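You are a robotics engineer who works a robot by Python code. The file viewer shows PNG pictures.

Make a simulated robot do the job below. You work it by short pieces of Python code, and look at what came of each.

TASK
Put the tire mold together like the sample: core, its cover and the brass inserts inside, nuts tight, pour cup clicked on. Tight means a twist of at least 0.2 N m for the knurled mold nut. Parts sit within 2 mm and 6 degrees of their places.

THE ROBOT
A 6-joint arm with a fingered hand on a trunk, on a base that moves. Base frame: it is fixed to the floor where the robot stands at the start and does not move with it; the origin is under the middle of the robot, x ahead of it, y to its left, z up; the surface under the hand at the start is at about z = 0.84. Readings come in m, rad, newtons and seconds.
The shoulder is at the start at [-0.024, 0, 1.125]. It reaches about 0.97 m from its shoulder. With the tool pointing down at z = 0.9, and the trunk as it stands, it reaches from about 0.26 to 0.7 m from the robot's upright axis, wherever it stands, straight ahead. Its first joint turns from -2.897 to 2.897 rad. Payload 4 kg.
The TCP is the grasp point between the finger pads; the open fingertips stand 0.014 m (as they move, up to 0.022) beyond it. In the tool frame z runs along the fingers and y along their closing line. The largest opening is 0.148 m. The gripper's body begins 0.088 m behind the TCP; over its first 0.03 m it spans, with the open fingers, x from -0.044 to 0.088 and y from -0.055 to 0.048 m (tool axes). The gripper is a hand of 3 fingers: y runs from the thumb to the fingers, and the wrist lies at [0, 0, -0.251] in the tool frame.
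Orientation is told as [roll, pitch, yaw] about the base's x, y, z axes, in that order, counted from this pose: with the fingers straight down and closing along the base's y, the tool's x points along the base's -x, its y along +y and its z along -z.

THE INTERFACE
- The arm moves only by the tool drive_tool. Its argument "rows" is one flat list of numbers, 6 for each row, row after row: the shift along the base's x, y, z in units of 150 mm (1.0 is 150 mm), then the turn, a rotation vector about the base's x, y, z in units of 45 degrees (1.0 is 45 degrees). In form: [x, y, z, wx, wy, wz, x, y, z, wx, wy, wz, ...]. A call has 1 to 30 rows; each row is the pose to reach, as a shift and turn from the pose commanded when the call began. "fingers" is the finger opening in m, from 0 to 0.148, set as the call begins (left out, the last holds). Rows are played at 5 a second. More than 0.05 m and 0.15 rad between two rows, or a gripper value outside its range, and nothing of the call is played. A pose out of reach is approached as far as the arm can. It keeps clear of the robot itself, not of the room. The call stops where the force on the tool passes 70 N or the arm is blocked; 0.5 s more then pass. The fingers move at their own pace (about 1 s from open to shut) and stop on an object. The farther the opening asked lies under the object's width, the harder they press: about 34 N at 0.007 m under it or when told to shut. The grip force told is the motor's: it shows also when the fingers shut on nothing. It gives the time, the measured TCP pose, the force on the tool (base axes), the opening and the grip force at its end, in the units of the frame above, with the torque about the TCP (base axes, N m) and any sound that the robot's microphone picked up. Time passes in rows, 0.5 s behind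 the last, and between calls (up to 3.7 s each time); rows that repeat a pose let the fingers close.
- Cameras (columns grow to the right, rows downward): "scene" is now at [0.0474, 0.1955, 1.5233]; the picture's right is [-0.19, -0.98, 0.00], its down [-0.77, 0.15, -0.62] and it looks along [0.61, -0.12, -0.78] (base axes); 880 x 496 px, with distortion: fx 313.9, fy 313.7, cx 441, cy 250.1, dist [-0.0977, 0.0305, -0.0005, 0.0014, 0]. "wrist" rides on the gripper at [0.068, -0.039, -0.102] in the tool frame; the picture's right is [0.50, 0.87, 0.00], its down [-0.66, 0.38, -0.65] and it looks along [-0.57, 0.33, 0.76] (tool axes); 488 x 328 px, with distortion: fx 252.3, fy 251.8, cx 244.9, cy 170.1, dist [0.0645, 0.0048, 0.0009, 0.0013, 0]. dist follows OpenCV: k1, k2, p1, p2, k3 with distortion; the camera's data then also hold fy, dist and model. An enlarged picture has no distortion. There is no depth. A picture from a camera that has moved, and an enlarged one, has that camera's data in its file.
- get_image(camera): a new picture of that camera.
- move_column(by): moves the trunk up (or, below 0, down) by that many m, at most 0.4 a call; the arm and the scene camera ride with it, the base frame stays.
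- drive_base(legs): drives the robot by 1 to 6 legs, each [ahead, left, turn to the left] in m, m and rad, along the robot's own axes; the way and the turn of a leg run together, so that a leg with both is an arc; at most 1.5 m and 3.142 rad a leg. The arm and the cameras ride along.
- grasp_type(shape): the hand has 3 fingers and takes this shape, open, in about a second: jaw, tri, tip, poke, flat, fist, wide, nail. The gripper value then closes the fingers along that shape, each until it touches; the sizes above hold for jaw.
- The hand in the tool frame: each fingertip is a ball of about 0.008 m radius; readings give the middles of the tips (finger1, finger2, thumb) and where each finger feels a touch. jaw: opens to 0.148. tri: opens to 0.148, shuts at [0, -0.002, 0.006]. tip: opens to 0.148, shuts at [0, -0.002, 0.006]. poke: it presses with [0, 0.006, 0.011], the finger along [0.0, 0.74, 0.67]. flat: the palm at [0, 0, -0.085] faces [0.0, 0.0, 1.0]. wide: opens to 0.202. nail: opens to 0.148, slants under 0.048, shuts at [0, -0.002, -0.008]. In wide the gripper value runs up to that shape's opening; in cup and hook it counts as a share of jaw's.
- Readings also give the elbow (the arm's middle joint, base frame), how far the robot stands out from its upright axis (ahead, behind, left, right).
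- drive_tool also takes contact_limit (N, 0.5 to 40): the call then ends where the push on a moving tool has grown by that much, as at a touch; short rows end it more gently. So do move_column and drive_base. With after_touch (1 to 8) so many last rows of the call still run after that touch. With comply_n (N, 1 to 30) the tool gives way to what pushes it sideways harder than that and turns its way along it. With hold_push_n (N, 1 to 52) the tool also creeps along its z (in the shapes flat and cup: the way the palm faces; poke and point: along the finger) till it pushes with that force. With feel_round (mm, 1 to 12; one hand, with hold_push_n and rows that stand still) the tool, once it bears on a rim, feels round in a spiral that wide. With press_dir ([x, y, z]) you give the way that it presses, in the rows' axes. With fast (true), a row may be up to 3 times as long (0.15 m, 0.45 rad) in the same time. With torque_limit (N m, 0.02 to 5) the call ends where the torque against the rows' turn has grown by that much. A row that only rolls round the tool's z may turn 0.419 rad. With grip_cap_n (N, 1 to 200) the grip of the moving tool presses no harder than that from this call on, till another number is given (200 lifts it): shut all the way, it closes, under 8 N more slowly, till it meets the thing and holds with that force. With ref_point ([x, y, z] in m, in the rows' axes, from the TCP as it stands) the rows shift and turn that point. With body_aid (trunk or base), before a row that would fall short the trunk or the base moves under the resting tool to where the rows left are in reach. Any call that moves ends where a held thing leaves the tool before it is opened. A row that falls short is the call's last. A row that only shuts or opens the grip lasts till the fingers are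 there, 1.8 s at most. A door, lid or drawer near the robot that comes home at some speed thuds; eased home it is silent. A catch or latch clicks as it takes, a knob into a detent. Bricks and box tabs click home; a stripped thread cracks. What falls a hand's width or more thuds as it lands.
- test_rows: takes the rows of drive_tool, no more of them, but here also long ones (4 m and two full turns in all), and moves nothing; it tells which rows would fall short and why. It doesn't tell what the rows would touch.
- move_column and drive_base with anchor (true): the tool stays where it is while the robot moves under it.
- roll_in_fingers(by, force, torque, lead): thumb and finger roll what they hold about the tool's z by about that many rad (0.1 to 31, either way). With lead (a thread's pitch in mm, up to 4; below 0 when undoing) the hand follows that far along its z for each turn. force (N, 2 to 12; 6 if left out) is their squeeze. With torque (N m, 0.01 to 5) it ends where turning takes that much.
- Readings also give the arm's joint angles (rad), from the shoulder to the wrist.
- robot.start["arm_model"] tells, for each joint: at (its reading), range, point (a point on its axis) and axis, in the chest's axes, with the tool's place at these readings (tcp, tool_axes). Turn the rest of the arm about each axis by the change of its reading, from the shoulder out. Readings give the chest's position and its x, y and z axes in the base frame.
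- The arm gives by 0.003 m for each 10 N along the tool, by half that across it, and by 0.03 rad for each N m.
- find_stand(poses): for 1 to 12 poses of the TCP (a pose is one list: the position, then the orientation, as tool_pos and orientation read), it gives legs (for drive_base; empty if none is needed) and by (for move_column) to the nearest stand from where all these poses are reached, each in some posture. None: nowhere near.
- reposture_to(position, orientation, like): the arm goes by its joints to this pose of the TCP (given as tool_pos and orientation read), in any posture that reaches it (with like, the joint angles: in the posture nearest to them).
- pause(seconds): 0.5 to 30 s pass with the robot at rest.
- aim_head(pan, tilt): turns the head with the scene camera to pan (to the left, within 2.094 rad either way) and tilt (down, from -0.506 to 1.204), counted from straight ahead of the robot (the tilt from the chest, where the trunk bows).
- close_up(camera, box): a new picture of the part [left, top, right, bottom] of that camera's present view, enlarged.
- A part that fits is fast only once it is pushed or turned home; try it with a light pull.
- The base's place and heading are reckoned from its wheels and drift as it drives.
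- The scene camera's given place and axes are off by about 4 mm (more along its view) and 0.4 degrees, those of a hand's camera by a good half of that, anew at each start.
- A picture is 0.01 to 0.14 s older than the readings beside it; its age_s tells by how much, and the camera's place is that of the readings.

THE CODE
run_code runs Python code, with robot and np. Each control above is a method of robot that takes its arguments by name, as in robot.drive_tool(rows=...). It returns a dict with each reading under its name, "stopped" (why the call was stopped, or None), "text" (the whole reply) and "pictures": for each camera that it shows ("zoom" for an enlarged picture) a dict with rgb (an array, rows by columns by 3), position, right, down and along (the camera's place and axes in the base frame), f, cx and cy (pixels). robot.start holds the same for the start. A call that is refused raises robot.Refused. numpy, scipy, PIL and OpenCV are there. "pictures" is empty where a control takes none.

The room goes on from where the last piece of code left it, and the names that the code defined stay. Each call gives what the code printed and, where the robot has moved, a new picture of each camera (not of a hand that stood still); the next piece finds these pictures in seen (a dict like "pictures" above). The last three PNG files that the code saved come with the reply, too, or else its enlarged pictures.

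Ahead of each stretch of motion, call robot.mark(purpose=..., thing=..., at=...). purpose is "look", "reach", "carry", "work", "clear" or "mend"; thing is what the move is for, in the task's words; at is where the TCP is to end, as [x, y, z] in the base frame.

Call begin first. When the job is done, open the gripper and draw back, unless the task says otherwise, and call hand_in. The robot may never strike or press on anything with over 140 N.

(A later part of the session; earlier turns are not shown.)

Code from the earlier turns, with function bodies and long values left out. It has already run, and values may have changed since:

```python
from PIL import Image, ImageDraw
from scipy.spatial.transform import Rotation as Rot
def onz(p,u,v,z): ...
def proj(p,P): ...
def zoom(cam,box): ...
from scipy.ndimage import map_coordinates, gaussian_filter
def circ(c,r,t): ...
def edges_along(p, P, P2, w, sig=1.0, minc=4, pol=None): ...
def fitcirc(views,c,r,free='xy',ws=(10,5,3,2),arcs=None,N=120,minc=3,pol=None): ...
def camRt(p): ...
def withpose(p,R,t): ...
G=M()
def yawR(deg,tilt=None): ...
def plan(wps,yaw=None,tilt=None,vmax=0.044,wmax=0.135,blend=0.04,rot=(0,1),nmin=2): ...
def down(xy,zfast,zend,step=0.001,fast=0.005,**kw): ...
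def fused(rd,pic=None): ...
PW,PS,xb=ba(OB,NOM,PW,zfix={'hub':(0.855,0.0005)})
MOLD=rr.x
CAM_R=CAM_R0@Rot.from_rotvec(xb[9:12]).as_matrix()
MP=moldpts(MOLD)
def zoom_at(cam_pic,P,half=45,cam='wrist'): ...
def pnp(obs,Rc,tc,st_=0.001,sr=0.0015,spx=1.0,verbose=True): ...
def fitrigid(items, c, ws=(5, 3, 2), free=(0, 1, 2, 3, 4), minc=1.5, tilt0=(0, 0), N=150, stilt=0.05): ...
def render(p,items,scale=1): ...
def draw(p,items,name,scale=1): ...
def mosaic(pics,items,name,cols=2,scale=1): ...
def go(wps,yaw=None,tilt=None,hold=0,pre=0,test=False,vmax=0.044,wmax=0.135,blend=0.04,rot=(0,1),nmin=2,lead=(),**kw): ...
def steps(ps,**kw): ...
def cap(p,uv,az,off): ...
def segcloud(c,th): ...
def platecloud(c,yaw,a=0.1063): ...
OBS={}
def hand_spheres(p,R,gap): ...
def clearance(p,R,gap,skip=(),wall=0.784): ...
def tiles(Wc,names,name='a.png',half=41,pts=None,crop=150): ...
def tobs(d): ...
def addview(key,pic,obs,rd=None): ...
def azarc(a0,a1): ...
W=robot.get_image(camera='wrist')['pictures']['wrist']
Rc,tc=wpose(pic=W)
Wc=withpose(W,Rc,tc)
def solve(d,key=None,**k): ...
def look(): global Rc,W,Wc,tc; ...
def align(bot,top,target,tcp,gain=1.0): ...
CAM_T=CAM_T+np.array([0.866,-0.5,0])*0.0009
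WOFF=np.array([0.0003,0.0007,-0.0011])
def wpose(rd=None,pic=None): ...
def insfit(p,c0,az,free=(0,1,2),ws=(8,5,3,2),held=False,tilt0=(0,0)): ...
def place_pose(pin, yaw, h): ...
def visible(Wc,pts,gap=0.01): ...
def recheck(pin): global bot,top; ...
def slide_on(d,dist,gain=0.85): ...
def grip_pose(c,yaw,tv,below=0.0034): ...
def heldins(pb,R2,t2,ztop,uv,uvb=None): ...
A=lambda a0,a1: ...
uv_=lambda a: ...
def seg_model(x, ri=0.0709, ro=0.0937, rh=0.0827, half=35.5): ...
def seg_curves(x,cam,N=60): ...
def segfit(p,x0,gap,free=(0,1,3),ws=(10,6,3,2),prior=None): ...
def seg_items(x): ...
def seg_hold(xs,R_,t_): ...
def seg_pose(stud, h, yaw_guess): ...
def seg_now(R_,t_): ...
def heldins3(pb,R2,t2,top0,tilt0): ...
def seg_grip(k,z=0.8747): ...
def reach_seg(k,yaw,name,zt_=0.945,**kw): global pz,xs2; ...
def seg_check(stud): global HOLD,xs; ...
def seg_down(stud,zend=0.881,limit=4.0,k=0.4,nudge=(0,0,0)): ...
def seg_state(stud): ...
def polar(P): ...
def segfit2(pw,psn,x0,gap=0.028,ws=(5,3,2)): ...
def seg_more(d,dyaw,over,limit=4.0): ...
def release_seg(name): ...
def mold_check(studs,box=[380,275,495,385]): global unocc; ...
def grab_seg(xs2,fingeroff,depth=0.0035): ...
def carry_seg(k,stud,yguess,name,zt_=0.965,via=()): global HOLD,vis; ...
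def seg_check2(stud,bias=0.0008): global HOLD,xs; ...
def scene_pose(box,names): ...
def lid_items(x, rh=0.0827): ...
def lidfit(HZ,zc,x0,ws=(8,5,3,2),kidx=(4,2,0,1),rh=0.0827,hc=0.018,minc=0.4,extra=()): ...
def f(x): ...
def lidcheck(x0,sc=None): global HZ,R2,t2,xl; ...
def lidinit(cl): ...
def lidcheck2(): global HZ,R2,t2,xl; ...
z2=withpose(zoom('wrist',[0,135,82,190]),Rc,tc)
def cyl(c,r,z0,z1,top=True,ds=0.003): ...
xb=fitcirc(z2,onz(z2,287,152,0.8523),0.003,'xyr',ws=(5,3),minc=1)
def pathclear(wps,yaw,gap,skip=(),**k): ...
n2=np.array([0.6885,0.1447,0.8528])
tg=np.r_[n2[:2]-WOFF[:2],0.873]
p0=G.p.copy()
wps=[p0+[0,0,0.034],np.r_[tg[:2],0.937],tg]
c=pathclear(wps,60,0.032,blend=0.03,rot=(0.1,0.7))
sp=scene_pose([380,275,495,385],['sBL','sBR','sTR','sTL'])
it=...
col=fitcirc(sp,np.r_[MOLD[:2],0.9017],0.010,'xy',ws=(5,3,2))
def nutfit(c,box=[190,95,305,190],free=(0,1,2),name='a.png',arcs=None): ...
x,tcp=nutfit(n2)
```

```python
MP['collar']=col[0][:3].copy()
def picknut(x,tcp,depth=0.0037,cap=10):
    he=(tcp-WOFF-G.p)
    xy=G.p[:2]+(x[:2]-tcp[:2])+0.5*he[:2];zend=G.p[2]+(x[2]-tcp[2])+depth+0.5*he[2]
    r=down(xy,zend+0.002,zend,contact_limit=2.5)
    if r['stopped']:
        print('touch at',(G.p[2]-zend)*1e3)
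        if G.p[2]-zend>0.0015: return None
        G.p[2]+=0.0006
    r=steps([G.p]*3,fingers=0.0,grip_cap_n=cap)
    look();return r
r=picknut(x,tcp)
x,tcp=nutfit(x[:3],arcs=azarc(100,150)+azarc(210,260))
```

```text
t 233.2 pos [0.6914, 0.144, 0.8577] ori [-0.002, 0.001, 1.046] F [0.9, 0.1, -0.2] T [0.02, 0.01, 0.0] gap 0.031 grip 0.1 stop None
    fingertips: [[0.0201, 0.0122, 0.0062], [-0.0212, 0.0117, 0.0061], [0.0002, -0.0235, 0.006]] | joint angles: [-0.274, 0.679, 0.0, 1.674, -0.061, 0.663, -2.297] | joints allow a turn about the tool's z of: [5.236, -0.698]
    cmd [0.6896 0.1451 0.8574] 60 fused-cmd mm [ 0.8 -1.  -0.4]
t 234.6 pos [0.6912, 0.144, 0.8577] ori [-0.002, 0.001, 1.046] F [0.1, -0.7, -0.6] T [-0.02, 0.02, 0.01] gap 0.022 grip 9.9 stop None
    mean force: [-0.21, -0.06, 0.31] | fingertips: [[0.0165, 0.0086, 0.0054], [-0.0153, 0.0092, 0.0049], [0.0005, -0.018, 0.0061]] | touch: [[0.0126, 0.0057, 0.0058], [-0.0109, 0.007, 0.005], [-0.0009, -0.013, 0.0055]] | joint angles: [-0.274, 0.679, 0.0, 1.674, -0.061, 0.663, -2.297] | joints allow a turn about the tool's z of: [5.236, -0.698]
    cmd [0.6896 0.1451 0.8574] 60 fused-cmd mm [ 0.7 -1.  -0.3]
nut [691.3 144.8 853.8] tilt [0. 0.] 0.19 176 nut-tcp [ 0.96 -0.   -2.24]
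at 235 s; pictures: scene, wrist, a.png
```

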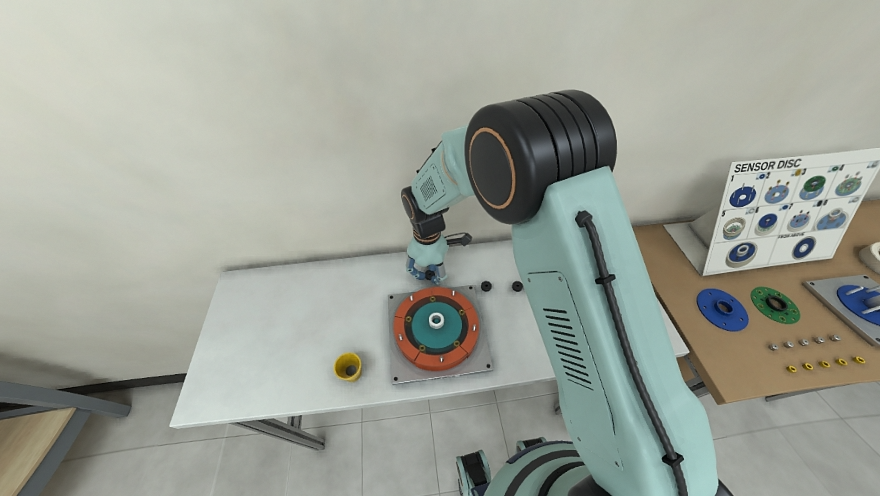

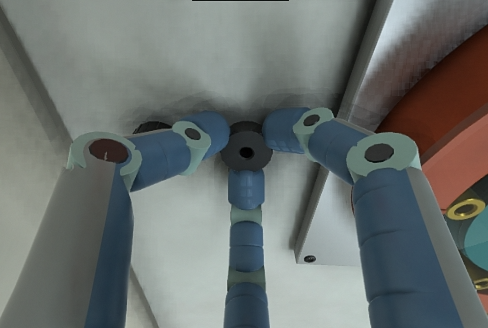

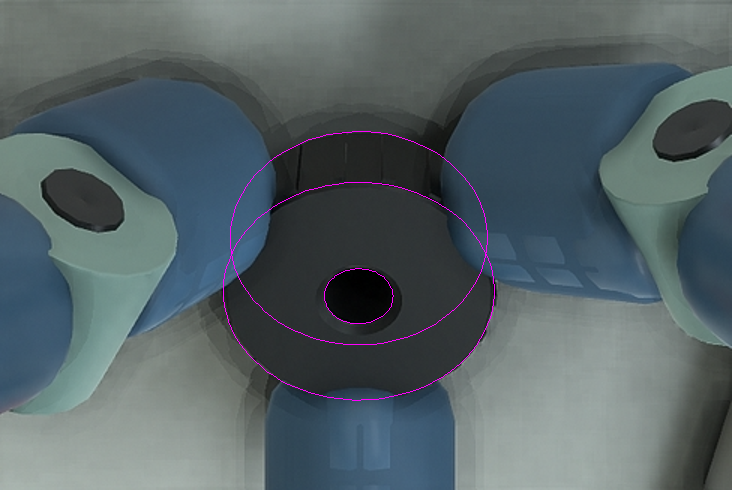

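```python
LM={k:(MP[k],0.002) for k in ['stTL','stL','stF','stR','stTR']}
LM.update({k:(MP[k],0.0045) for k in ['sTL','sTR','sBL','sBR']})
LM['collar']=(MP['collar'],0.010)
LM.update({k:(MP[k],0.006) for k in MP if k.startswith('ip')})
def refs(gap=0.022,skip=(),name='b.png',show=True,use=None,emax=0.6,**kw):
    vis=[k for k in visible(Wc,{k:v[0] for k,v in LM.items()},gap) if k not in skip] if use is None else use
    Rk,tk=Rc,tc;zs={k:zoom_at(Wc,LM[k][0],41) for k in vis}
    for ws in ((14,8,4,2),(5,3,2)):
        o=[];fits={}
        for k in vis:
            p=withpose(zs[k],Rk,tk);x,e,n=fitcirc(p,LM[k][0],LM[k][1],'xy',ws=ws,minc=1);good=n>85 and e<emax
            fits[k]=(p,x,e,n,good)
            if good: o.append((p,proj(p,x[:3])[0],LM[k][0]))
        if o: Rk,tk=pnp(o,Rc,tc,verbose=ws[0]==5,**{**dict(st_=0.0012,sr=0.0015,spx=1.5),**kw})
    ims=[]
    for k,(p,x,e,n,good) in fits.items():
        u,v=proj(p,x[:3])[0];im=render(p,[('circ',x[:3],x[3])]).crop((int(u)-110,int(v)-110,int(u)+110,int(v)+110));ImageDraw.Draw(im).text((3,3),f'{k} {e:.2f} {n} {good}',fill=(255,255,0));ims.append(im)
    if ims and show:
        out=Image.new('RGB',(220*len(ims),220))
        for j,im in enumerate(ims): out.paste(im,(220*j,0))
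        out.save(name)
    tcp2=tk-Rk@CAM_R.T@CAM_T;print('tcp by picture',np.round(tcp2*1e3,2),'by readings',np.round((tc-Rc@CAM_R.T@CAM_T)*1e3,2),'cmd+W',np.round((G.p+WOFF)*1e3,2))
    return Rk,tk,tcp2
def heldfit(c=None,free=(0,1,2),name='a.png'):
    z=withpose(zoom('wrist',[205,115,287,180]),Rc,tc);tcp=tc-Rc@CAM_R.T@CAM_T
    c=tcp+(np.array([0,0,-0.0035]) if c is None else c)
    x,e,n,L=fitrigid([(z,-0.0005,0.013,azarc(105,142)+azarc(218,255)),(z,-0.0008,0.0033,azarc(60,300)),(z,-0.0095,0.013,azarc(-28,28))],c,ws=(12,6,3,2),free=free,minc=1,N=240)
    draw(z,L,name,1.5);print('nut-tcp',np.round((x[:3]-tcp)*1e3,2),'tilt',np.round(np.degrees(x[3:]),1),round(e,2),n);return x,tcp
x,tcp=heldfit()
s='stTL';tg=np.r_[MP[s][:2]-WOFF[:2]-(x[:2]-tcp[:2]),0.925]
robot.mark(purpose='carry',thing='knurled mold nut',at=[float(tg[0]),float(tg[1]),0.919])
p0=G.p.copy();wps=[np.r_[p0[:2],0.936],np.r_[tg[:2],0.938],tg]
c=pathclear(wps,60,0.022,skip=('nut2',),blend=0.025);print([(round(a[0]*1e3),a[1]) for a,i in c][::2])
r=go(wps,blend=0.025,vmax=0.028,lead=[p0+[0,0,0.003]],hold=1)
look();x,tcp=heldfit(x[:3]-tcp);Rk,tk,tcp2=refs()
print('nut-stud',np.round((x[:3]-tcp+tcp2-MP[s]-[0,0,0.0126])*1e3,2))
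```

```text
nut-tcp [ 0.95 -0.04 -2.14] tilt [0. 0.] 0.23 238
min clearance 3.2 nut1 [0.69  0.145 0.858] of 24
[(3, 'nut1'), (6, 'nut1'), (14, 'nut1'), (23, 'lid'), (32, 'lid'), (37, 'lid'), (33, 'lid'), (32, 'lid'), (25, 'studs'), (20, 'studs'), (18, 'studs'), (13, 'studs')]
t 236.9 pos [0.6077, 0.1985, 0.9236] ori [-0.002, 0.001, 1.046] F [-0.4, 0.8, 0.3] T [0.0, 0.02, 0.02] gap 0.0219 grip 9.9 stop None
    fingertips: [[0.0167, 0.0085, 0.0048], [-0.0155, 0.0097, 0.0061], [0.0005, -0.018, 0.0061]] | touch: [[0.0103, 0.006, 0.0059], [-0.0112, 0.007, 0.0061], [-0.0011, -0.013, 0.0053]] | joint angles: [-0.438, 0.445, 0.0, 1.902, -0.094, 0.677, -2.108] | joints allow a turn about the tool's z of: [5.061, -0.873]
    cmd [0.6069 0.1987 0.925 ] 60 n 11 fused-cmd mm [-0.1 -0.6 -1.3]
nut-tcp [ 1.    0.5  -2.42] tilt [0. 0.] 0.28 246
tcp by picture [607.12 198.9  922.91] by readings [607.12 198.9  922.91] cmd+W [607.19 199.44 923.9 ]
nut-stud [-0.01 -0.    4.06]
at 237 s; pictures: scene, wrist, a.png, b.png
```

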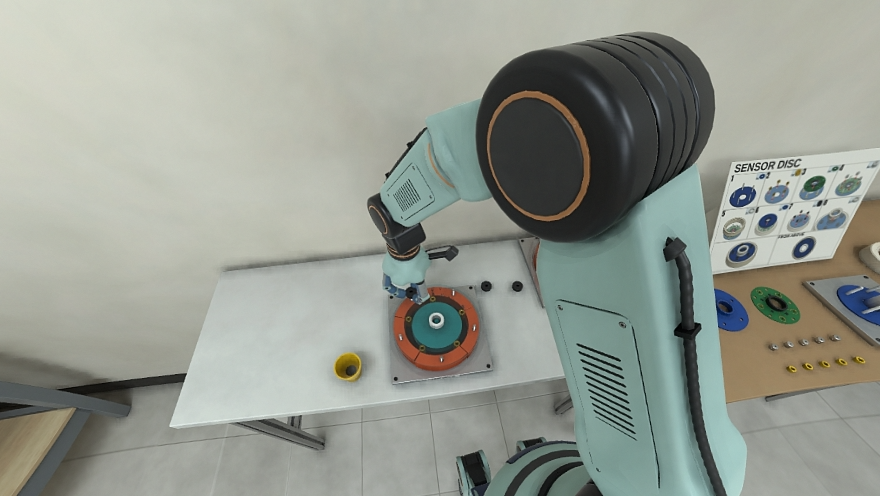

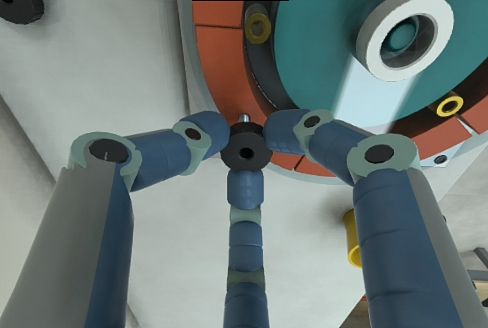

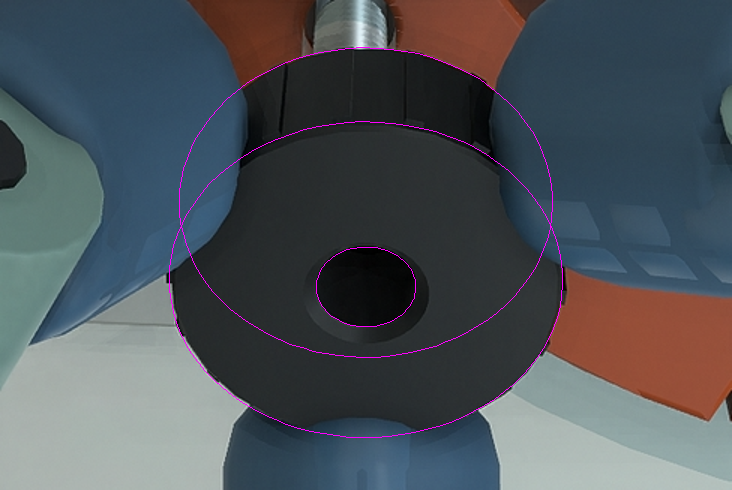

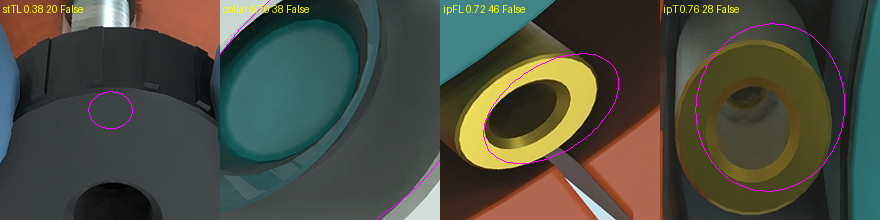

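```python
za=withpose(zoom('wrist',[325,0,488,110+20]),Rc,tc)
zb=withpose(zoom('wrist',[170,0,333,130]),Rc,tc)
it=[('circ',v[0],v[1]) for k,v in LM.items()]+[('circ',MP['collar'],0.016),('circ',np.r_[MP['stTL'][:2],0.8887],0.003),('circ',np.r_[MP['collar'][:2],0.8887],0.0965)]
mosaic([zb,za],[it,it],'a.png',scale=1.5)
print(G.last['orientation'],Rot.from_matrix(fused(G.last,W)[1]@yawR(60).T).as_rotvec(), W.get('age_s'))
```

```text
[-0.002, 0.001, 1.046] [-0.0029 -0.001  -0.0026] 0.117
at 237 s; pictures: a.png
```

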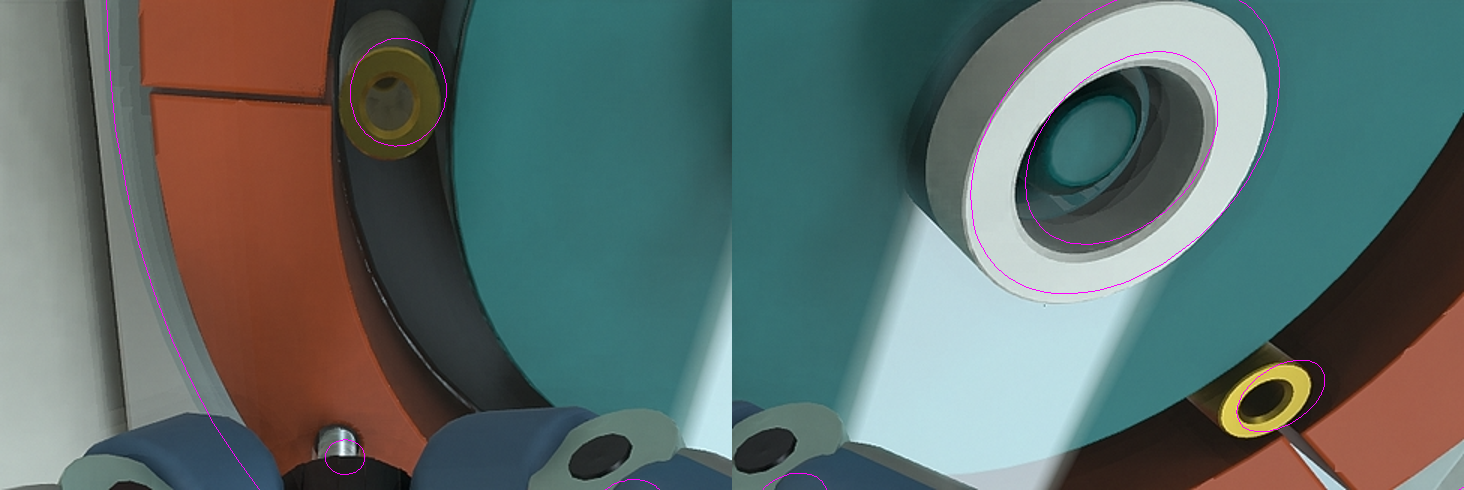

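```python
def edge_score(p,P,P2):
    if '_g' not in p or p.get('_s')!=1.0: p['_g']=gaussian_filter(np.array(p['rgb'],float),(1,1,0));p['_s']=1.0
    if '_gx' not in p:
        g=gaussian_filter(p['_g'],(1,1,0));p['_gy'],p['_gx']=np.gradient(g,axis=(0,1))
    uv=proj(p,P);tg=proj(p,P2)-uv;tg/=np.linalg.norm(tg,axis=1)[:,None]+1e-12
    u=np.clip(np.round(uv[:,0]).astype(int),0,p['_gx'].shape[1]-1);v=np.clip(np.round(uv[:,1]).astype(int),0,p['_gx'].shape[0]-1)
    d=p['_gx'][v,u]*tg[:,1:2]-p['_gy'][v,u]*tg[:,0:1]
    return np.mean(np.sqrt(np.linalg.norm(d,axis=1)))
def coarse(p,c,r,rng=0.003,st=0.0002):
    t=np.linspace(0,2*np.pi,48,endpoint=False);P=circ(c,r,t);P2=circ(c,r,t+1e-3);g=np.arange(-rng,rng+1e-9,st)
    sc=[(edge_score(p,P+[a,b,0],P2+[a,b,0]),a,b) for a in g for b in g];m=max(sc);return np.array(c)+[m[1],m[2],0]
LM['collar']=(MP['collar'],0.016)
def refs(gap=0.022,skip=(),name='b.png',use=None,emax=0.7,**kw):
    vis=[k for k in visible(Wc,{k:v[0] for k,v in LM.items()},gap) if k not in skip] if use is None else use
    o=[];ims=[]
    for k in vis:
        p=withpose(zoom_at(Wc,LM[k][0],41 if k!='collar' else 90),Rc,tc)
        x,e,n=fitcirc(p,coarse(p,*LM[k]),LM[k][1],'xy',ws=(4,3,2),minc=0.8);good=n>80 and e<emax
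        if good: o.append((p,proj(p,x[:3])[0],LM[k][0]))
        u,v=proj(p,x[:3])[0];h=110 if k!='collar' else 150;im=render(p,[('circ',x[:3],x[3])]).crop((int(u)-h,int(v)-h,int(u)+h,int(v)+h)).resize((220,220));ImageDraw.Draw(im).text((3,3),f'{k} {e:.2f} {n} {good}',fill=(255,255,0));ims.append(im)
        print(k,np.round((x[:2]-LM[k][0][:2])*1e3,2),round(e,2),n,good,end=' | ')
    print()
    Rk,tk=pnp(o,Rc,tc,**{**dict(st_=0.0012,sr=0.0015,spx=1.5),**kw}) if o else (Rc,tc)
    if ims:
        out=Image.new('RGB',(220*len(ims),220))
        for j,im in enumerate(ims): out.paste(im,(220*j,0))
        out.save(name)
    tcp2=tk-Rk@CAM_R.T@CAM_T;print('tcp by picture',np.round(tcp2*1e3,2),'by readings',np.round((tc-Rc@CAM_R.T@CAM_T)*1e3,2),'cmd+W',np.round((G.p+WOFF)*1e3,2))
    return Rk,tk,tcp2
Rk,tk,tcp2=refs(use=['collar','ipFL','ipT','sBL'])
print('nut-stud',np.round((x[:3]-tcp+tcp2-MP[s]-[0,0,0.0126])*1e3,2))
z=withpose(zoom('wrist',[205,95,287,160]),Rk,tk)
it=[('circ',np.r_[MP[s][:2],zz],0.003) for zz in (0.8827,0.8887,0.895,0.9028)]
draw(z,it,'a.png',1.5)
sp=scene_pose([380,275,462,325],['sTL','sTR'])
c=x[:3]-tcp+tcp2
draw(sp,[('circ',c-[0,0,0.0005],0.013),('circ',c-[0,0,0.0008],0.0033),('circ',MP[s],0.002)],'c.png',1.5)
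```

```text
collar [0.68 1.36] 0.2 82 True | ipFL [1.98 1.01] 0.46 81 True | ipT [1.42 1.52] 0.37 60 False | sBL [2.16 0.43] 0.4 81 True | 
pnp d [-0.02 -1.76  1.65  0.13  1.14  1.35] res [-3.2  0.1  2.1 -0.3 -0.1  0.3]
tcp by picture [606.89 197.15 924.57] by readings [607.12 198.9  922.91] cmd+W [607.19 199.44 923.9 ]
nut-stud [-0.25 -1.75  5.71]
Traceback (most recent call last):
  File "code151", line 35, in <module>
    sp=scene_pose([380,275,462,325],['sTL','sTR'])
  File "code121", line 7, in scene_pose
    x,e,n=fitcirc(p,MP[k],0.0045,'xy',ws=(4,2))
          ~~~~~~~^^^^^^^^^^^^^^^^^^^^^^^^^^^^^^
  File "code12", line 52, in fitcirc
    res=least_squares(f,x[idx],loss='cauchy',f_scale=max(0.6,w/5),x_scale=1e-3);x[idx]=res.x
  File "code12", line 51, in f
    return np.concatenate([((proj(p,circ(z[:3],z[3],t))-e)*n).sum(1) for p,t,e,n in obs if len(t)])
           ~~~~~~~~~~~~~~^^^^^^^^^^^^^^^^^^^^^^^^^^^^^^^^^^^^^^^^^^^^^^^^^^^^^^^^^^^^^^^^^^^^^^^^^^
ValueError: need at least one array to concatenate
at 237 s; pictures: b.png, a.png
```

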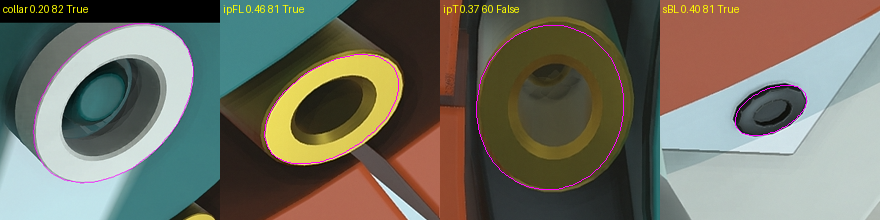

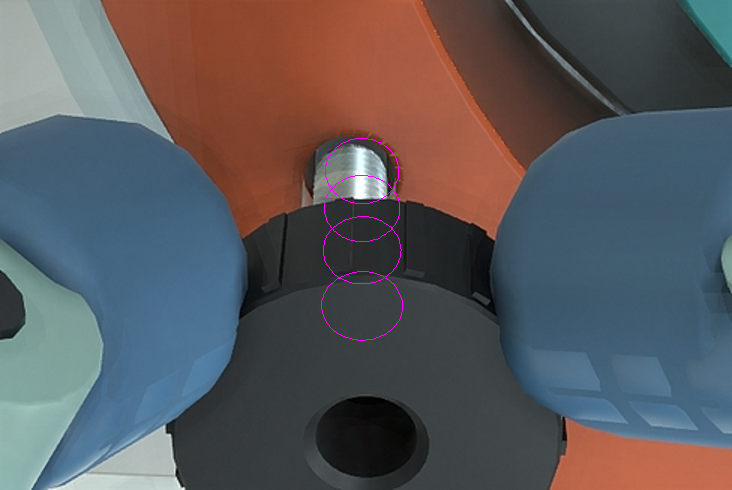

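```python
sp0=scene_pose([380,275,495,385],['sBL','sBR','sTR'])
def scene_at(P,half=41):
    S=robot.get_image(camera='scene')['pictures']['scene'];return withpose(zoom_at(withpose(S,*camRt(sp0)),P,half,cam='scene'),*camRt(sp0))
c=x[:3]-tcp+tcp2
sp=scene_at(c)
xs,e,n,L=fitrigid([(sp,-0.0005,0.013,[(-60,60)]),(sp,-0.0008,0.0033,None),(sp,-0.0095,0.013,[(120,190)])],c,ws=(8,5,3,2),free=(0,1),minc=0.7)
print(xs,e,n,(xs[:2]-MP[s][:2])*1e3)
u,v=proj(sp,c)[0]
im=render(sp,L+[('circ',MP[s],0.002),('circ',np.r_[MP[s][:2],0.8887],0.003)],4).crop((int(4*u)-400,int(4*v)-300,int(4*u)+400,int(4*v)+400));im.save('c.png')
def shank(p,xy,z0=0.886,z1=0.896,r=0.003,w=14):
    # lateral offset of a vertical cylinder from its two silhouette edges
    o=np.array(p['position']);d=np.r_[xy-o[:2],0];d/=np.linalg.norm(d);l=np.cross([0,0,1.],d);out=[]
    for sg in (1,-1):
        P=np.array([np.r_[xy,z_]+sg*r*l for z_ in np.linspace(z0,z1,20)]);e,n,ok=edges_along(p,P,P+[0,0,1e-4],w,minc=1)
        sc=((proj(p,P+1e-3*l)-proj(p,P))*n).sum(1);out.append(np.median((((e-proj(p,P))*n).sum(1)/sc)[ok]))
    return out,l
z=withpose(zoom('wrist',[205,95,287,160]),Rc,tc)
print(shank(z,MP[s][:2]+[0.001,0],0.8835,0.887))
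```

```text
pnp d [-0.13  0.    0.04  0.    0.01 -0.01] res [-0.3 -0.1  0.3  0.1  0.   0. ]
[0.606  0.1983 0.9222 0.     0.    ] 0.32188886742892375 206 [-2.1354 -1.1298]
([np.float64(-0.37642361177459405), np.float64(-0.08678913587446901)], array([-0.9999,  0.0118,  0.    ]))
at 237 s; pictures: c.png
```

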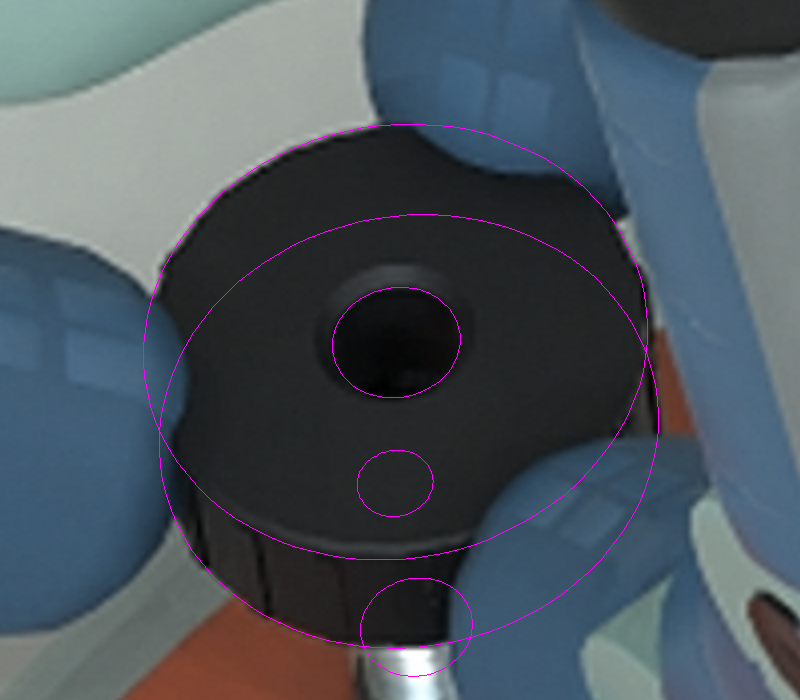

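```python
def nutoff(s,c0=None,scene=True,arcs=None,zs=(0.8835,0.887)):
    look();x,tcp=heldfit(c0);c=x[:3].copy()
    z=withpose(zoom('wrist',[205,95,287,160]),Rc,tc)
    best=None
    d=np.r_[MP[s][:2]-tc[:2],0];d/=np.linalg.norm(d);l=np.cross([0,0,1.],d)
    for g in np.arange(-0.002,0.0021,0.001):
        try: (a,b),l=shank(z,MP[s][:2]+g*l[:2],*zs,w=8)
        except Exception: continue
        if np.isfinite(a+b) and (best is None or abs(a-b+0.2)<best[0]): best=(abs(a-b+0.2),g+(a+b)/2e3,a-b)
    st=MP[s][:2]+best[1]*l[:2];lat=(c[:2]-st)@l[:2]
    draw(z,[('circ',np.r_[st,zz],0.003) for zz in (0.8827,0.8887,0.9028)]+[('circ',c-[0,0,0.0008],0.0033),('circ',c-[0,0,0.0095],0.013)],'a.png',1.5)
    A=[l/0.0002]+list(np.eye(3)/0.0011);B=[(lat+MP[s]@l)/0.0002]+list(c/0.0011)
    if scene:
        sp=scene_at(c);c1=coarse(sp,c-[0,0,0.0008],0.0033)+[0,0,0.0008]
        xs,e,n,L=fitrigid([(sp,-0.0008,0.0033,None)]+(arcs or []),c1,ws=(3,2),free=(0,1),minc=0.5)
        u,v=proj(sp,c)[0];L+=[('circ',xs[:3]-[0,0,0.0005],0.013),('circ',xs[:3]-[0,0,0.0095],0.013)]
        render(sp,L+[('circ',np.r_[MP[s][:2],0.8887],0.003)],3).crop((int(3*u)-300,int(3*v)-220,int(3*u)+300,int(3*v)+300)).save('c.png')
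        ry=xs[:3]-sp['position'];ry/=np.linalg.norm(ry);e1=np.cross(ry,[0,0,1.]);e1/=np.linalg.norm(e1);e2=np.cross(ry,e1)
        A+=[e1/0.0002,e2/0.0003];B+=[e1@xs[:3]/0.0002,e2@xs[:3]/0.0003];print('scene',np.round((xs[:2]-MP[s][:2])*1e3,2),round(e,2),n)
    sol=np.linalg.lstsq(np.array(A),np.array(B),rcond=None)[0];off=sol-MP[s]-[0,0,0.0126]
    print('lat',round(lat*1e3,2),np.round(l,2),'width err',round(best[2],2),'readings off',np.round((c-MP[s]-[0,0,0.0126])*1e3,2),'=> off',np.round(off*1e3,2))
    G.nrel=c-tcp
    return off
G.nrel=x[:3]-tcp
r=go([G.p+[0.0008,0.0013,-0.003]],nmin=3,hold=2)
off=nutoff(s,G.nrel)
```

```text
t 238.1 pos [0.6087, 0.1999, 0.9215] ori [-0.002, 0.001, 1.046] F [0.4, 0.0, -0.2] T [-0.02, 0.02, 0.01] gap 0.0219 grip 9.9 stop None
    mean force: [0.08, -0.24, -0.44] | fingertips: [[0.0167, 0.0085, 0.0048], [-0.0155, 0.0097, 0.0061], [0.0005, -0.018, 0.0061]] | touch: [[0.011, 0.0058, 0.0059], [-0.0107, 0.0077, 0.0063], [-0.0009, -0.0137, 0.0048]] | joint angles: [-0.44, 0.456, 0.0, 1.895, -0.094, 0.674, -2.107] | joints allow a turn about the tool's z of: [5.061, -0.873]
    cmd [0.6077 0.2    0.922 ] 60 n 5 fused-cmd mm [ 0.2 -0.2 -1.1]
nut-tcp [ 0.99  0.51 -2.43] tilt [0. 0.] 0.25 246
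numpy/_core/fromnumeric.py:3860: RuntimeWarning: Mean of empty slice.
  return _methods._mean(a, axis=axis, dtype=dtype,
numpy/_core/_methods.py:144: RuntimeWarning: invalid value encountered in scalar divide
  ret = ret.dtype.type(ret / rcount)
scene [-0.22  0.94] 0.25 141
lat 0.06 [-1.   -0.04  0.  ] width err -0.24 readings off [0.92 1.44 0.71] => off [-0.08  0.95  0.53]
at 238 s; pictures: scene, wrist, a.png, c.png
```

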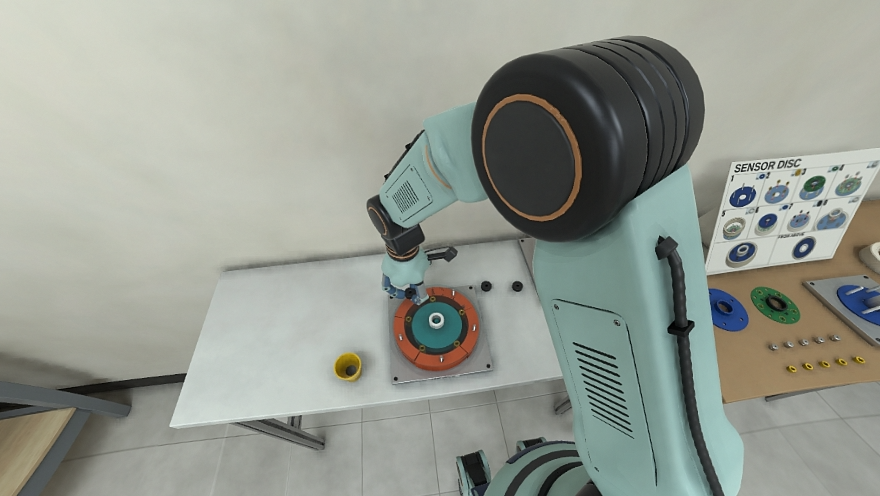

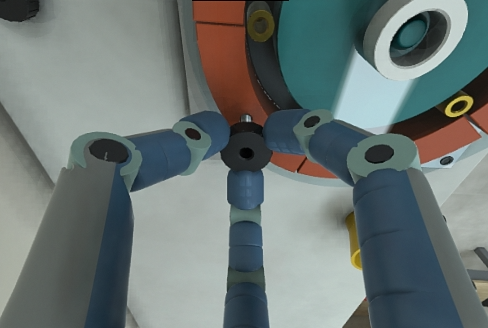

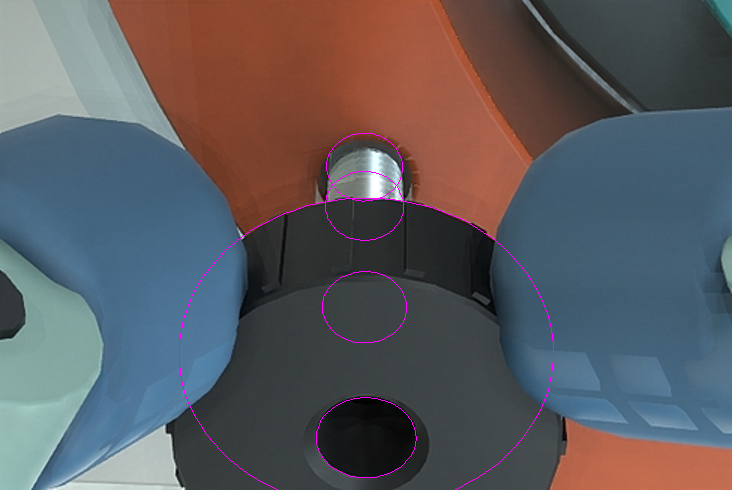

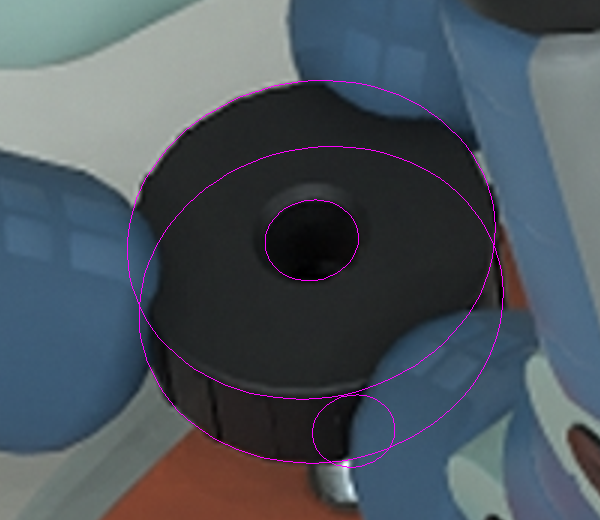

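```python
xy=G.p[:2]+[0.0,-0.0008];z0=G.p[2]
r=steps([np.r_[xy,z0]]+[np.r_[xy,z0-0.0007*i] for i in range(1,10)],contact_limit=3)
print('sank',(z0-G.p[2])*1e3)
off=nutoff(s,G.nrel)
```

```text
t 240.3 pos [0.6103, 0.1987, 0.9154] ori [-0.002, 0.001, 1.046] F [-0.3, -0.1, -0.1] T [0.0, 0.03, 0.02] gap 0.0219 grip 9.8 stop None
    fingertips: [[0.0167, 0.0085, 0.0048], [-0.0155, 0.0097, 0.0061], [-0.0001, -0.0176, 0.005]] | touch: [[0.011, 0.0051, 0.0056], [-0.0109, 0.0071, 0.0055], [-0.0015, -0.0132, 0.0047]] | joint angles: [-0.438, 0.464, 0.0, 1.899, -0.094, 0.66, -2.108] | joints allow a turn about the tool's z of: [5.061, -0.873]
    cmd [0.6077 0.1992 0.9157] 60 fused-cmd mm [ 1.  -0.3 -0.3]
sank 6.299999999999972
nut-tcp [ 0.88  0.58 -2.51] tilt [0. 0.] 0.26 244
scene [ 0.  -0.3] 0.31 142
lat -0.12 [-1.   -0.05  0.  ] width err -0.45 readings off [ 1.34  0.48 -5.01] => off [ 0.16 -0.27 -5.22]
at 240 s; pictures: scene, wrist, a.png, c.png
```

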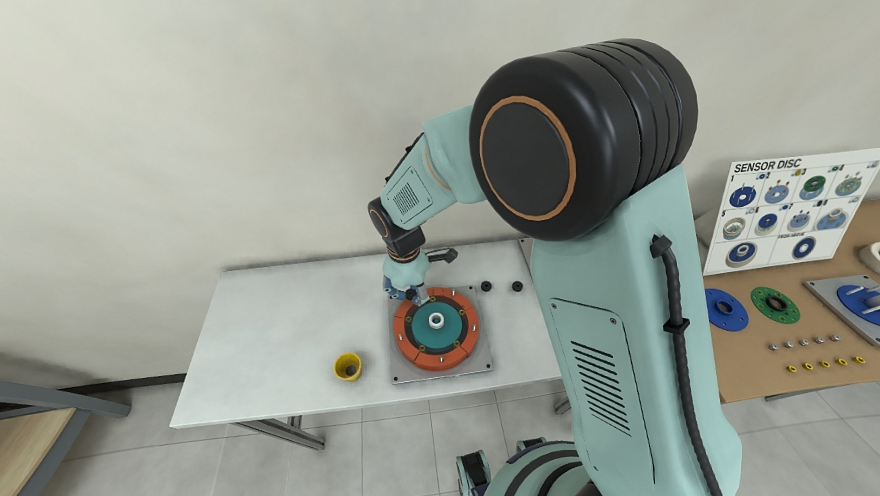

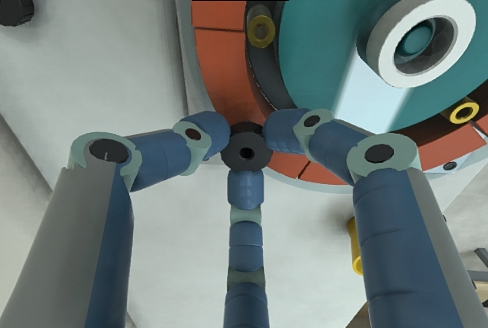

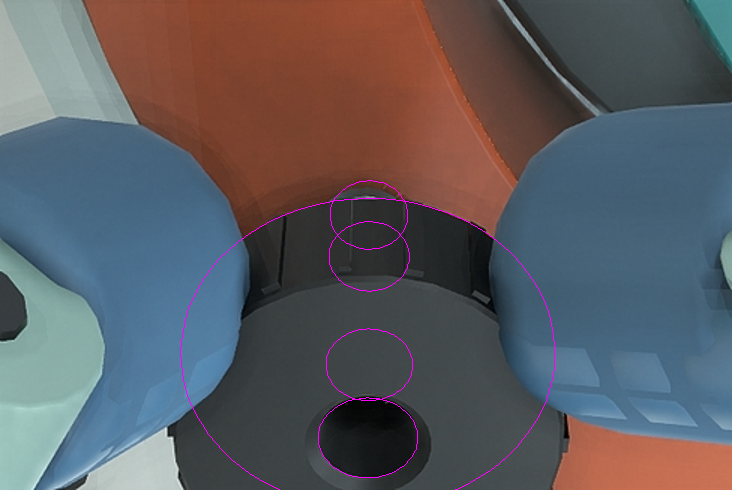

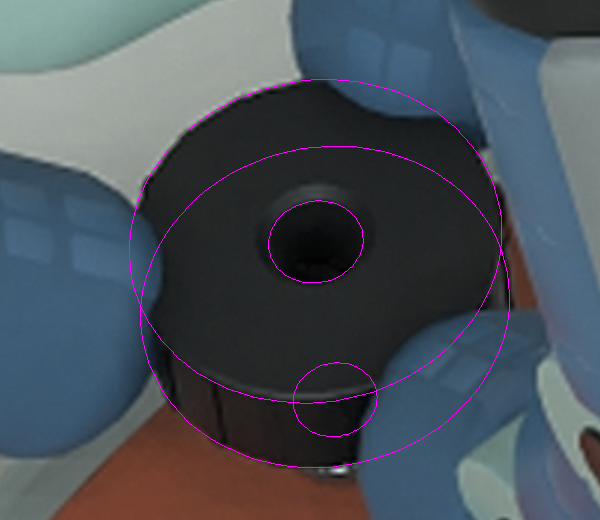

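```python
xy=G.p[:2].copy();z0=G.p[2]
r=steps([np.r_[xy,z0-0.0008*i] for i in range(1,14)],contact_limit=3)
print('sank',(z0-G.p[2])*1e3)
look();x,tcp=heldfit(G.nrel);print('nut top',x[2],'bottom over lid',(x[2]-0.0126-0.8887)*1e3)
```

```text
resync z
t 242.1 pos [0.6095, 0.1994, 0.9114] ori [-0.002, 0.001, 1.046] F [0.3, 0.2, 0.0] T [0.01, -0.02, -0.02] gap 0.0218 grip 10.4 stop stopped in row 6: the force on the tool changed by as much as was asked; the commanded pose now lies on the row's line, as far along as the tool got
    fingertips: [[0.0158, 0.0096, 0.0059], [-0.0155, 0.0097, 0.0061], [-0.0001, -0.0176, 0.005]] | touch: [[0.0116, 0.0057, 0.0056], [-0.0114, 0.0067, 0.0056], [-0.0009, -0.0119, 0.0053]] | joint angles: [-0.438, 0.473, 0.0, 1.899, -0.096, 0.651, -2.107] | joints allow a turn about the tool's z of: [5.061, -0.873] | stopped in row 6: the force on the tool changed by as much as was asked; the commanded pose now lies on the row's line, as far along as the tool got
    cmd [0.6077 0.1992 0.9113] 60 fused-cmd mm [0.8 0.2 0. ]
sank 4.433489568245963
nut-tcp [ 0.73  0.68 -2.63] tilt [0. 0.] 0.28 247
nut top 0.9074745655720923 bottom over lid 6.174565572092172
at 242 s; pictures: scene, wrist, a.png
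```

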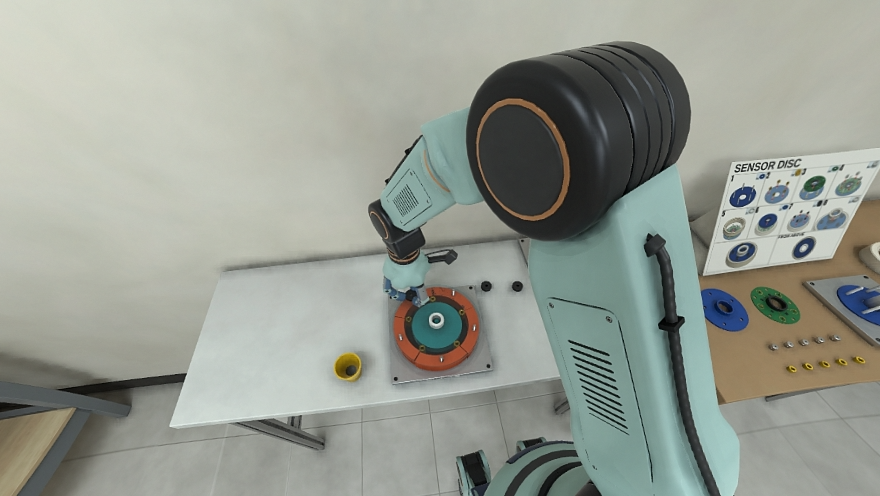

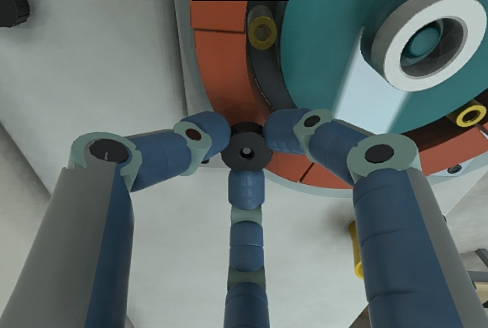

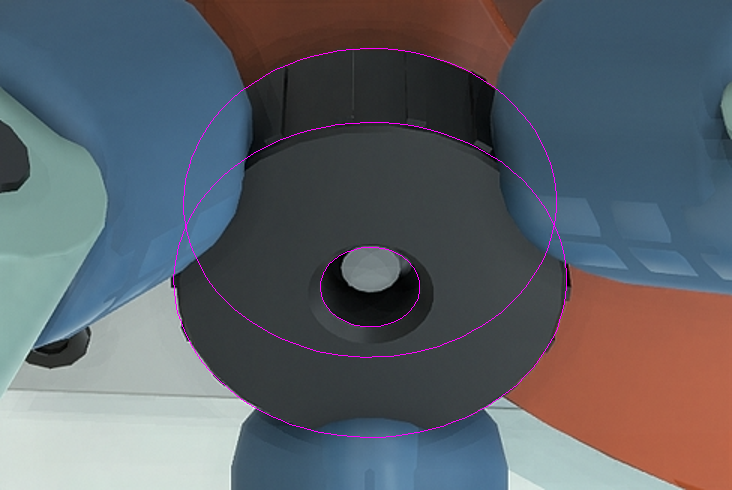

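```python
def tipdepth(name='a.png',c0=None,g0=-0.003):
    # nut pose and stud tip height relative to the nut top, from the wrist picture
    z=withpose(zoom('wrist',[205,115,287,180]),Rc,tc);tcp=tc-Rc@CAM_R.T@CAM_T
    c=tcp+(G.nrel if c0 is None else c0)
    x,e,n,L=fitrigid([(z,-0.0005,0.013,azarc(105,142)+azarc(218,255)),(z,-0.0095,0.013,azarc(-28,28))],c,ws=(16,8,3,2),free=(0,1,2),minc=1,N=300)
    t=np.linspace(0,2*np.pi,48,endpoint=False)
    sc=[(edge_score(z,circ(x[:3]+[a,b,d],0.002,t),circ(x[:3]+[a,b,d],0.002,t+1e-3)),a,b,d) for d in np.arange(-0.005,0.004,0.0001) for a,b in [np.array(Rc[:2,0])*k for k in(-0.0004,-0.0002,0,0.0002,0.0004)]]
    m=max(sc);draw(z,L+[('circ',x[:3]+m[1:],0.002)],name,1.5)
    print('nut-tcp',np.round((x[:3]-tcp)*1e3,2),'top z',round(x[2]*1e3,2),'stud tip over nut top',round(m[3]*1e3,2));return x,tcp,m[3]
x,tcp,d0=tipdepth('b.png')
robot.mark(purpose='work',thing='knurled mold nut',at=[float(G.p[0]),float(G.p[1]),0.906])
r=robot.roll_in_fingers(by=6.3,lead=1.0,torque=0.25);G.last=r;print(r['text'])
look();x,tcp,d1=tipdepth()
```

```text
nut-tcp [ 0.7   0.76 -2.79] top z 907.32 stud tip over nut top -2.9
time: 261.0
tool_pos: [0.6081, 0.1995, 0.9089]
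orientation: [-0.003, -0.004, -2.123]
ft_force: [-0.5, 0.4, 0.1]
mean force: [0.05, -0.24, 0.04]
wrist_torque: [0.01, 0.03, -0.02]
finger_gap: 0.0323
grip_force: 0.0
shape: tip
fingertips: [[0.0205, 0.0114, 0.0054], [-0.0202, 0.0125, 0.0062], [0.0003, -0.0237, 0.0046]]
joint angles: [-0.436, 0.478, 0.0, 1.894, -0.094, 0.656, 1.058]
elbow: [0.3984, 0.0873, 1.4119]
trunk travel left (down, up): [-0.275, 0.042]
robot x, y, heading: [0.1954, 0.0004, 0.005]
stands out: [0.474, 0.278, 0.347, 0.26]
chest position: [0.1414, -0.0001, 1.1297]
chest axes: [[0.9912, -0.0014, -0.1322], [0.0014, 1.0, 0.0], [0.1322, -0.0002, 0.9912]]
head pan, tilt: [-0.19, 0.897]
fingers rolled: 6.301
strokes: 3
nut-tcp [-0.24 -2.89 -8.21] top z 900.39 stud tip over nut top 0.2
at 261 s; pictures: scene, wrist, b.png, a.png
```

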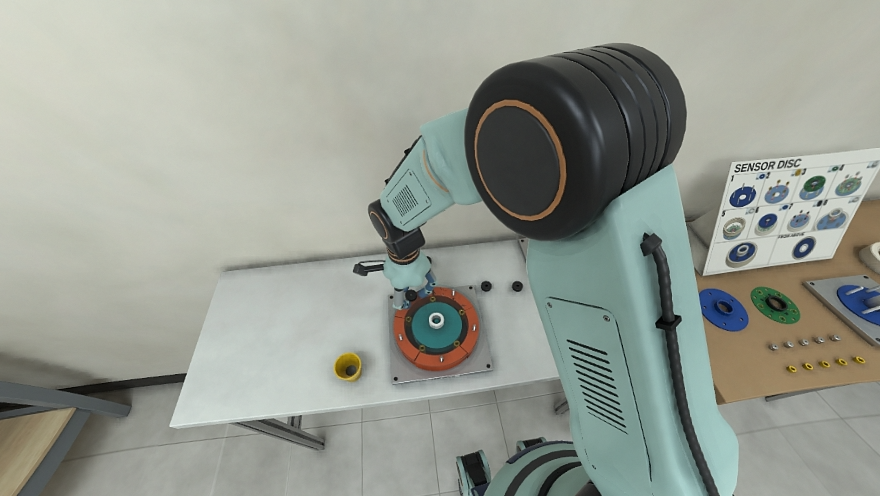

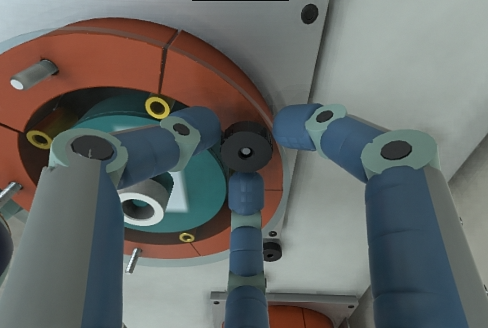

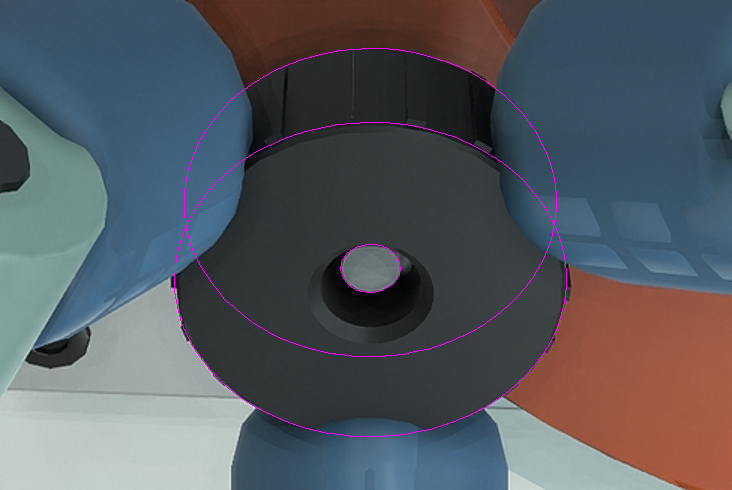

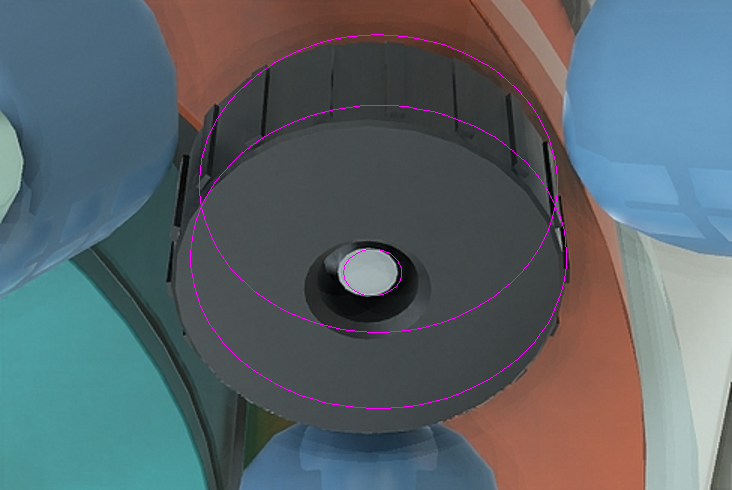

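```python
G.yaw=float(np.degrees(r['orientation'][2]));G.p=np.r_[G.p[:2],fused(r)[0][2]]
def tipdepth(name='a.png',held=True):
    z=withpose(zoom('wrist',[205,115,287,180]),Rc,tc);tcp=tc-Rc@CAM_R.T@CAM_T
    best=None
    far=azarc(105,142)+azarc(218,255) if held else azarc(100,160)+azarc(200,260)
    near=azarc(-28,28) if held else azarc(-50,50)
    for dz in (-0.002,-0.004):
        c=coarse(z,tcp+[0,0,dz-0.0005],0.013,rng=0.0025,st=0.00025)+[0,0,0.0005]
        x,e,n,L=fitrigid([(z,-0.0005,0.013,far),(z,-0.0095,0.013,near),(z,-0.0008,0.0033,azarc(120,240))],c,ws=(8,4,2),free=(0,1,2),minc=0.7,N=300)
        if best is None or e/n<best[1]/best[2]: best=(x,e,n,L)
    x,e,n,L=best
    t=np.linspace(0,2*np.pi,48,endpoint=False)
    sc=[(edge_score(z,circ(x[:3]+[a,b,d],0.002,t),circ(x[:3]+[a,b,d],0.002,t+1e-3)),a,b,d) for d in np.arange(-0.005,0.004,0.0001) for a,b in [np.array(Rc[:2,0])*k for k in(-0.0004,-0.0002,0,0.0002,0.0004)]]
    m=max(sc);draw(z,L+[('circ',x[:3]+m[1:],0.002)],name,1.5)
    print('nut-tcp',np.round((x[:3]-tcp)*1e3,2),'top z',round(x[2]*1e3,2),'stud tip over nut top',round(m[3]*1e3,2),round(e,2),n);return x,tcp,m[3]
x,tcp,d1=tipdepth(held=False)
print(G.p,G.yaw)
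sp=scene_at(np.array([0.59,-0.16,0.903]),half=41)
Image.fromarray(sp['rgb']).resize((1320,744),Image.BICUBIC).save('c.png')
Rk,tk,tcp2=refs(use=['stL','stF','stR','stTR','collar','sTL'],gap=0.032)
```

```text
nut-tcp [-0.95  0.03 -2.23] top z 906.37 stud tip over nut top -2.0 0.26 267
[0.6077 0.1992 0.9094] -121.63893990627379
stL [-1.13 -0.41] 0.33 120 True | stF [1.77 0.55] 0.41 35 False | stR [-0.39  2.56] 0.55 76 False | stTR [3.18 2.41] 0.4 52 False | collar [-2.28 -1.9 ] 0.25 99 True | sTL [-0.83 -0.37] 0.69 107 True | 
pnp d [ 0.83  0.21 -0.33  0.87 -0.24  0.26] res [-1.   0.4  3.2 -3.1  0.2  0.6]
tcp by picture [609.23 199.4  908.2 ] by readings [608.36 199.11 908.6 ] cmd+W [607.99 199.94 908.31]
at 261 s; pictures: a.png, c.png, b.png
```

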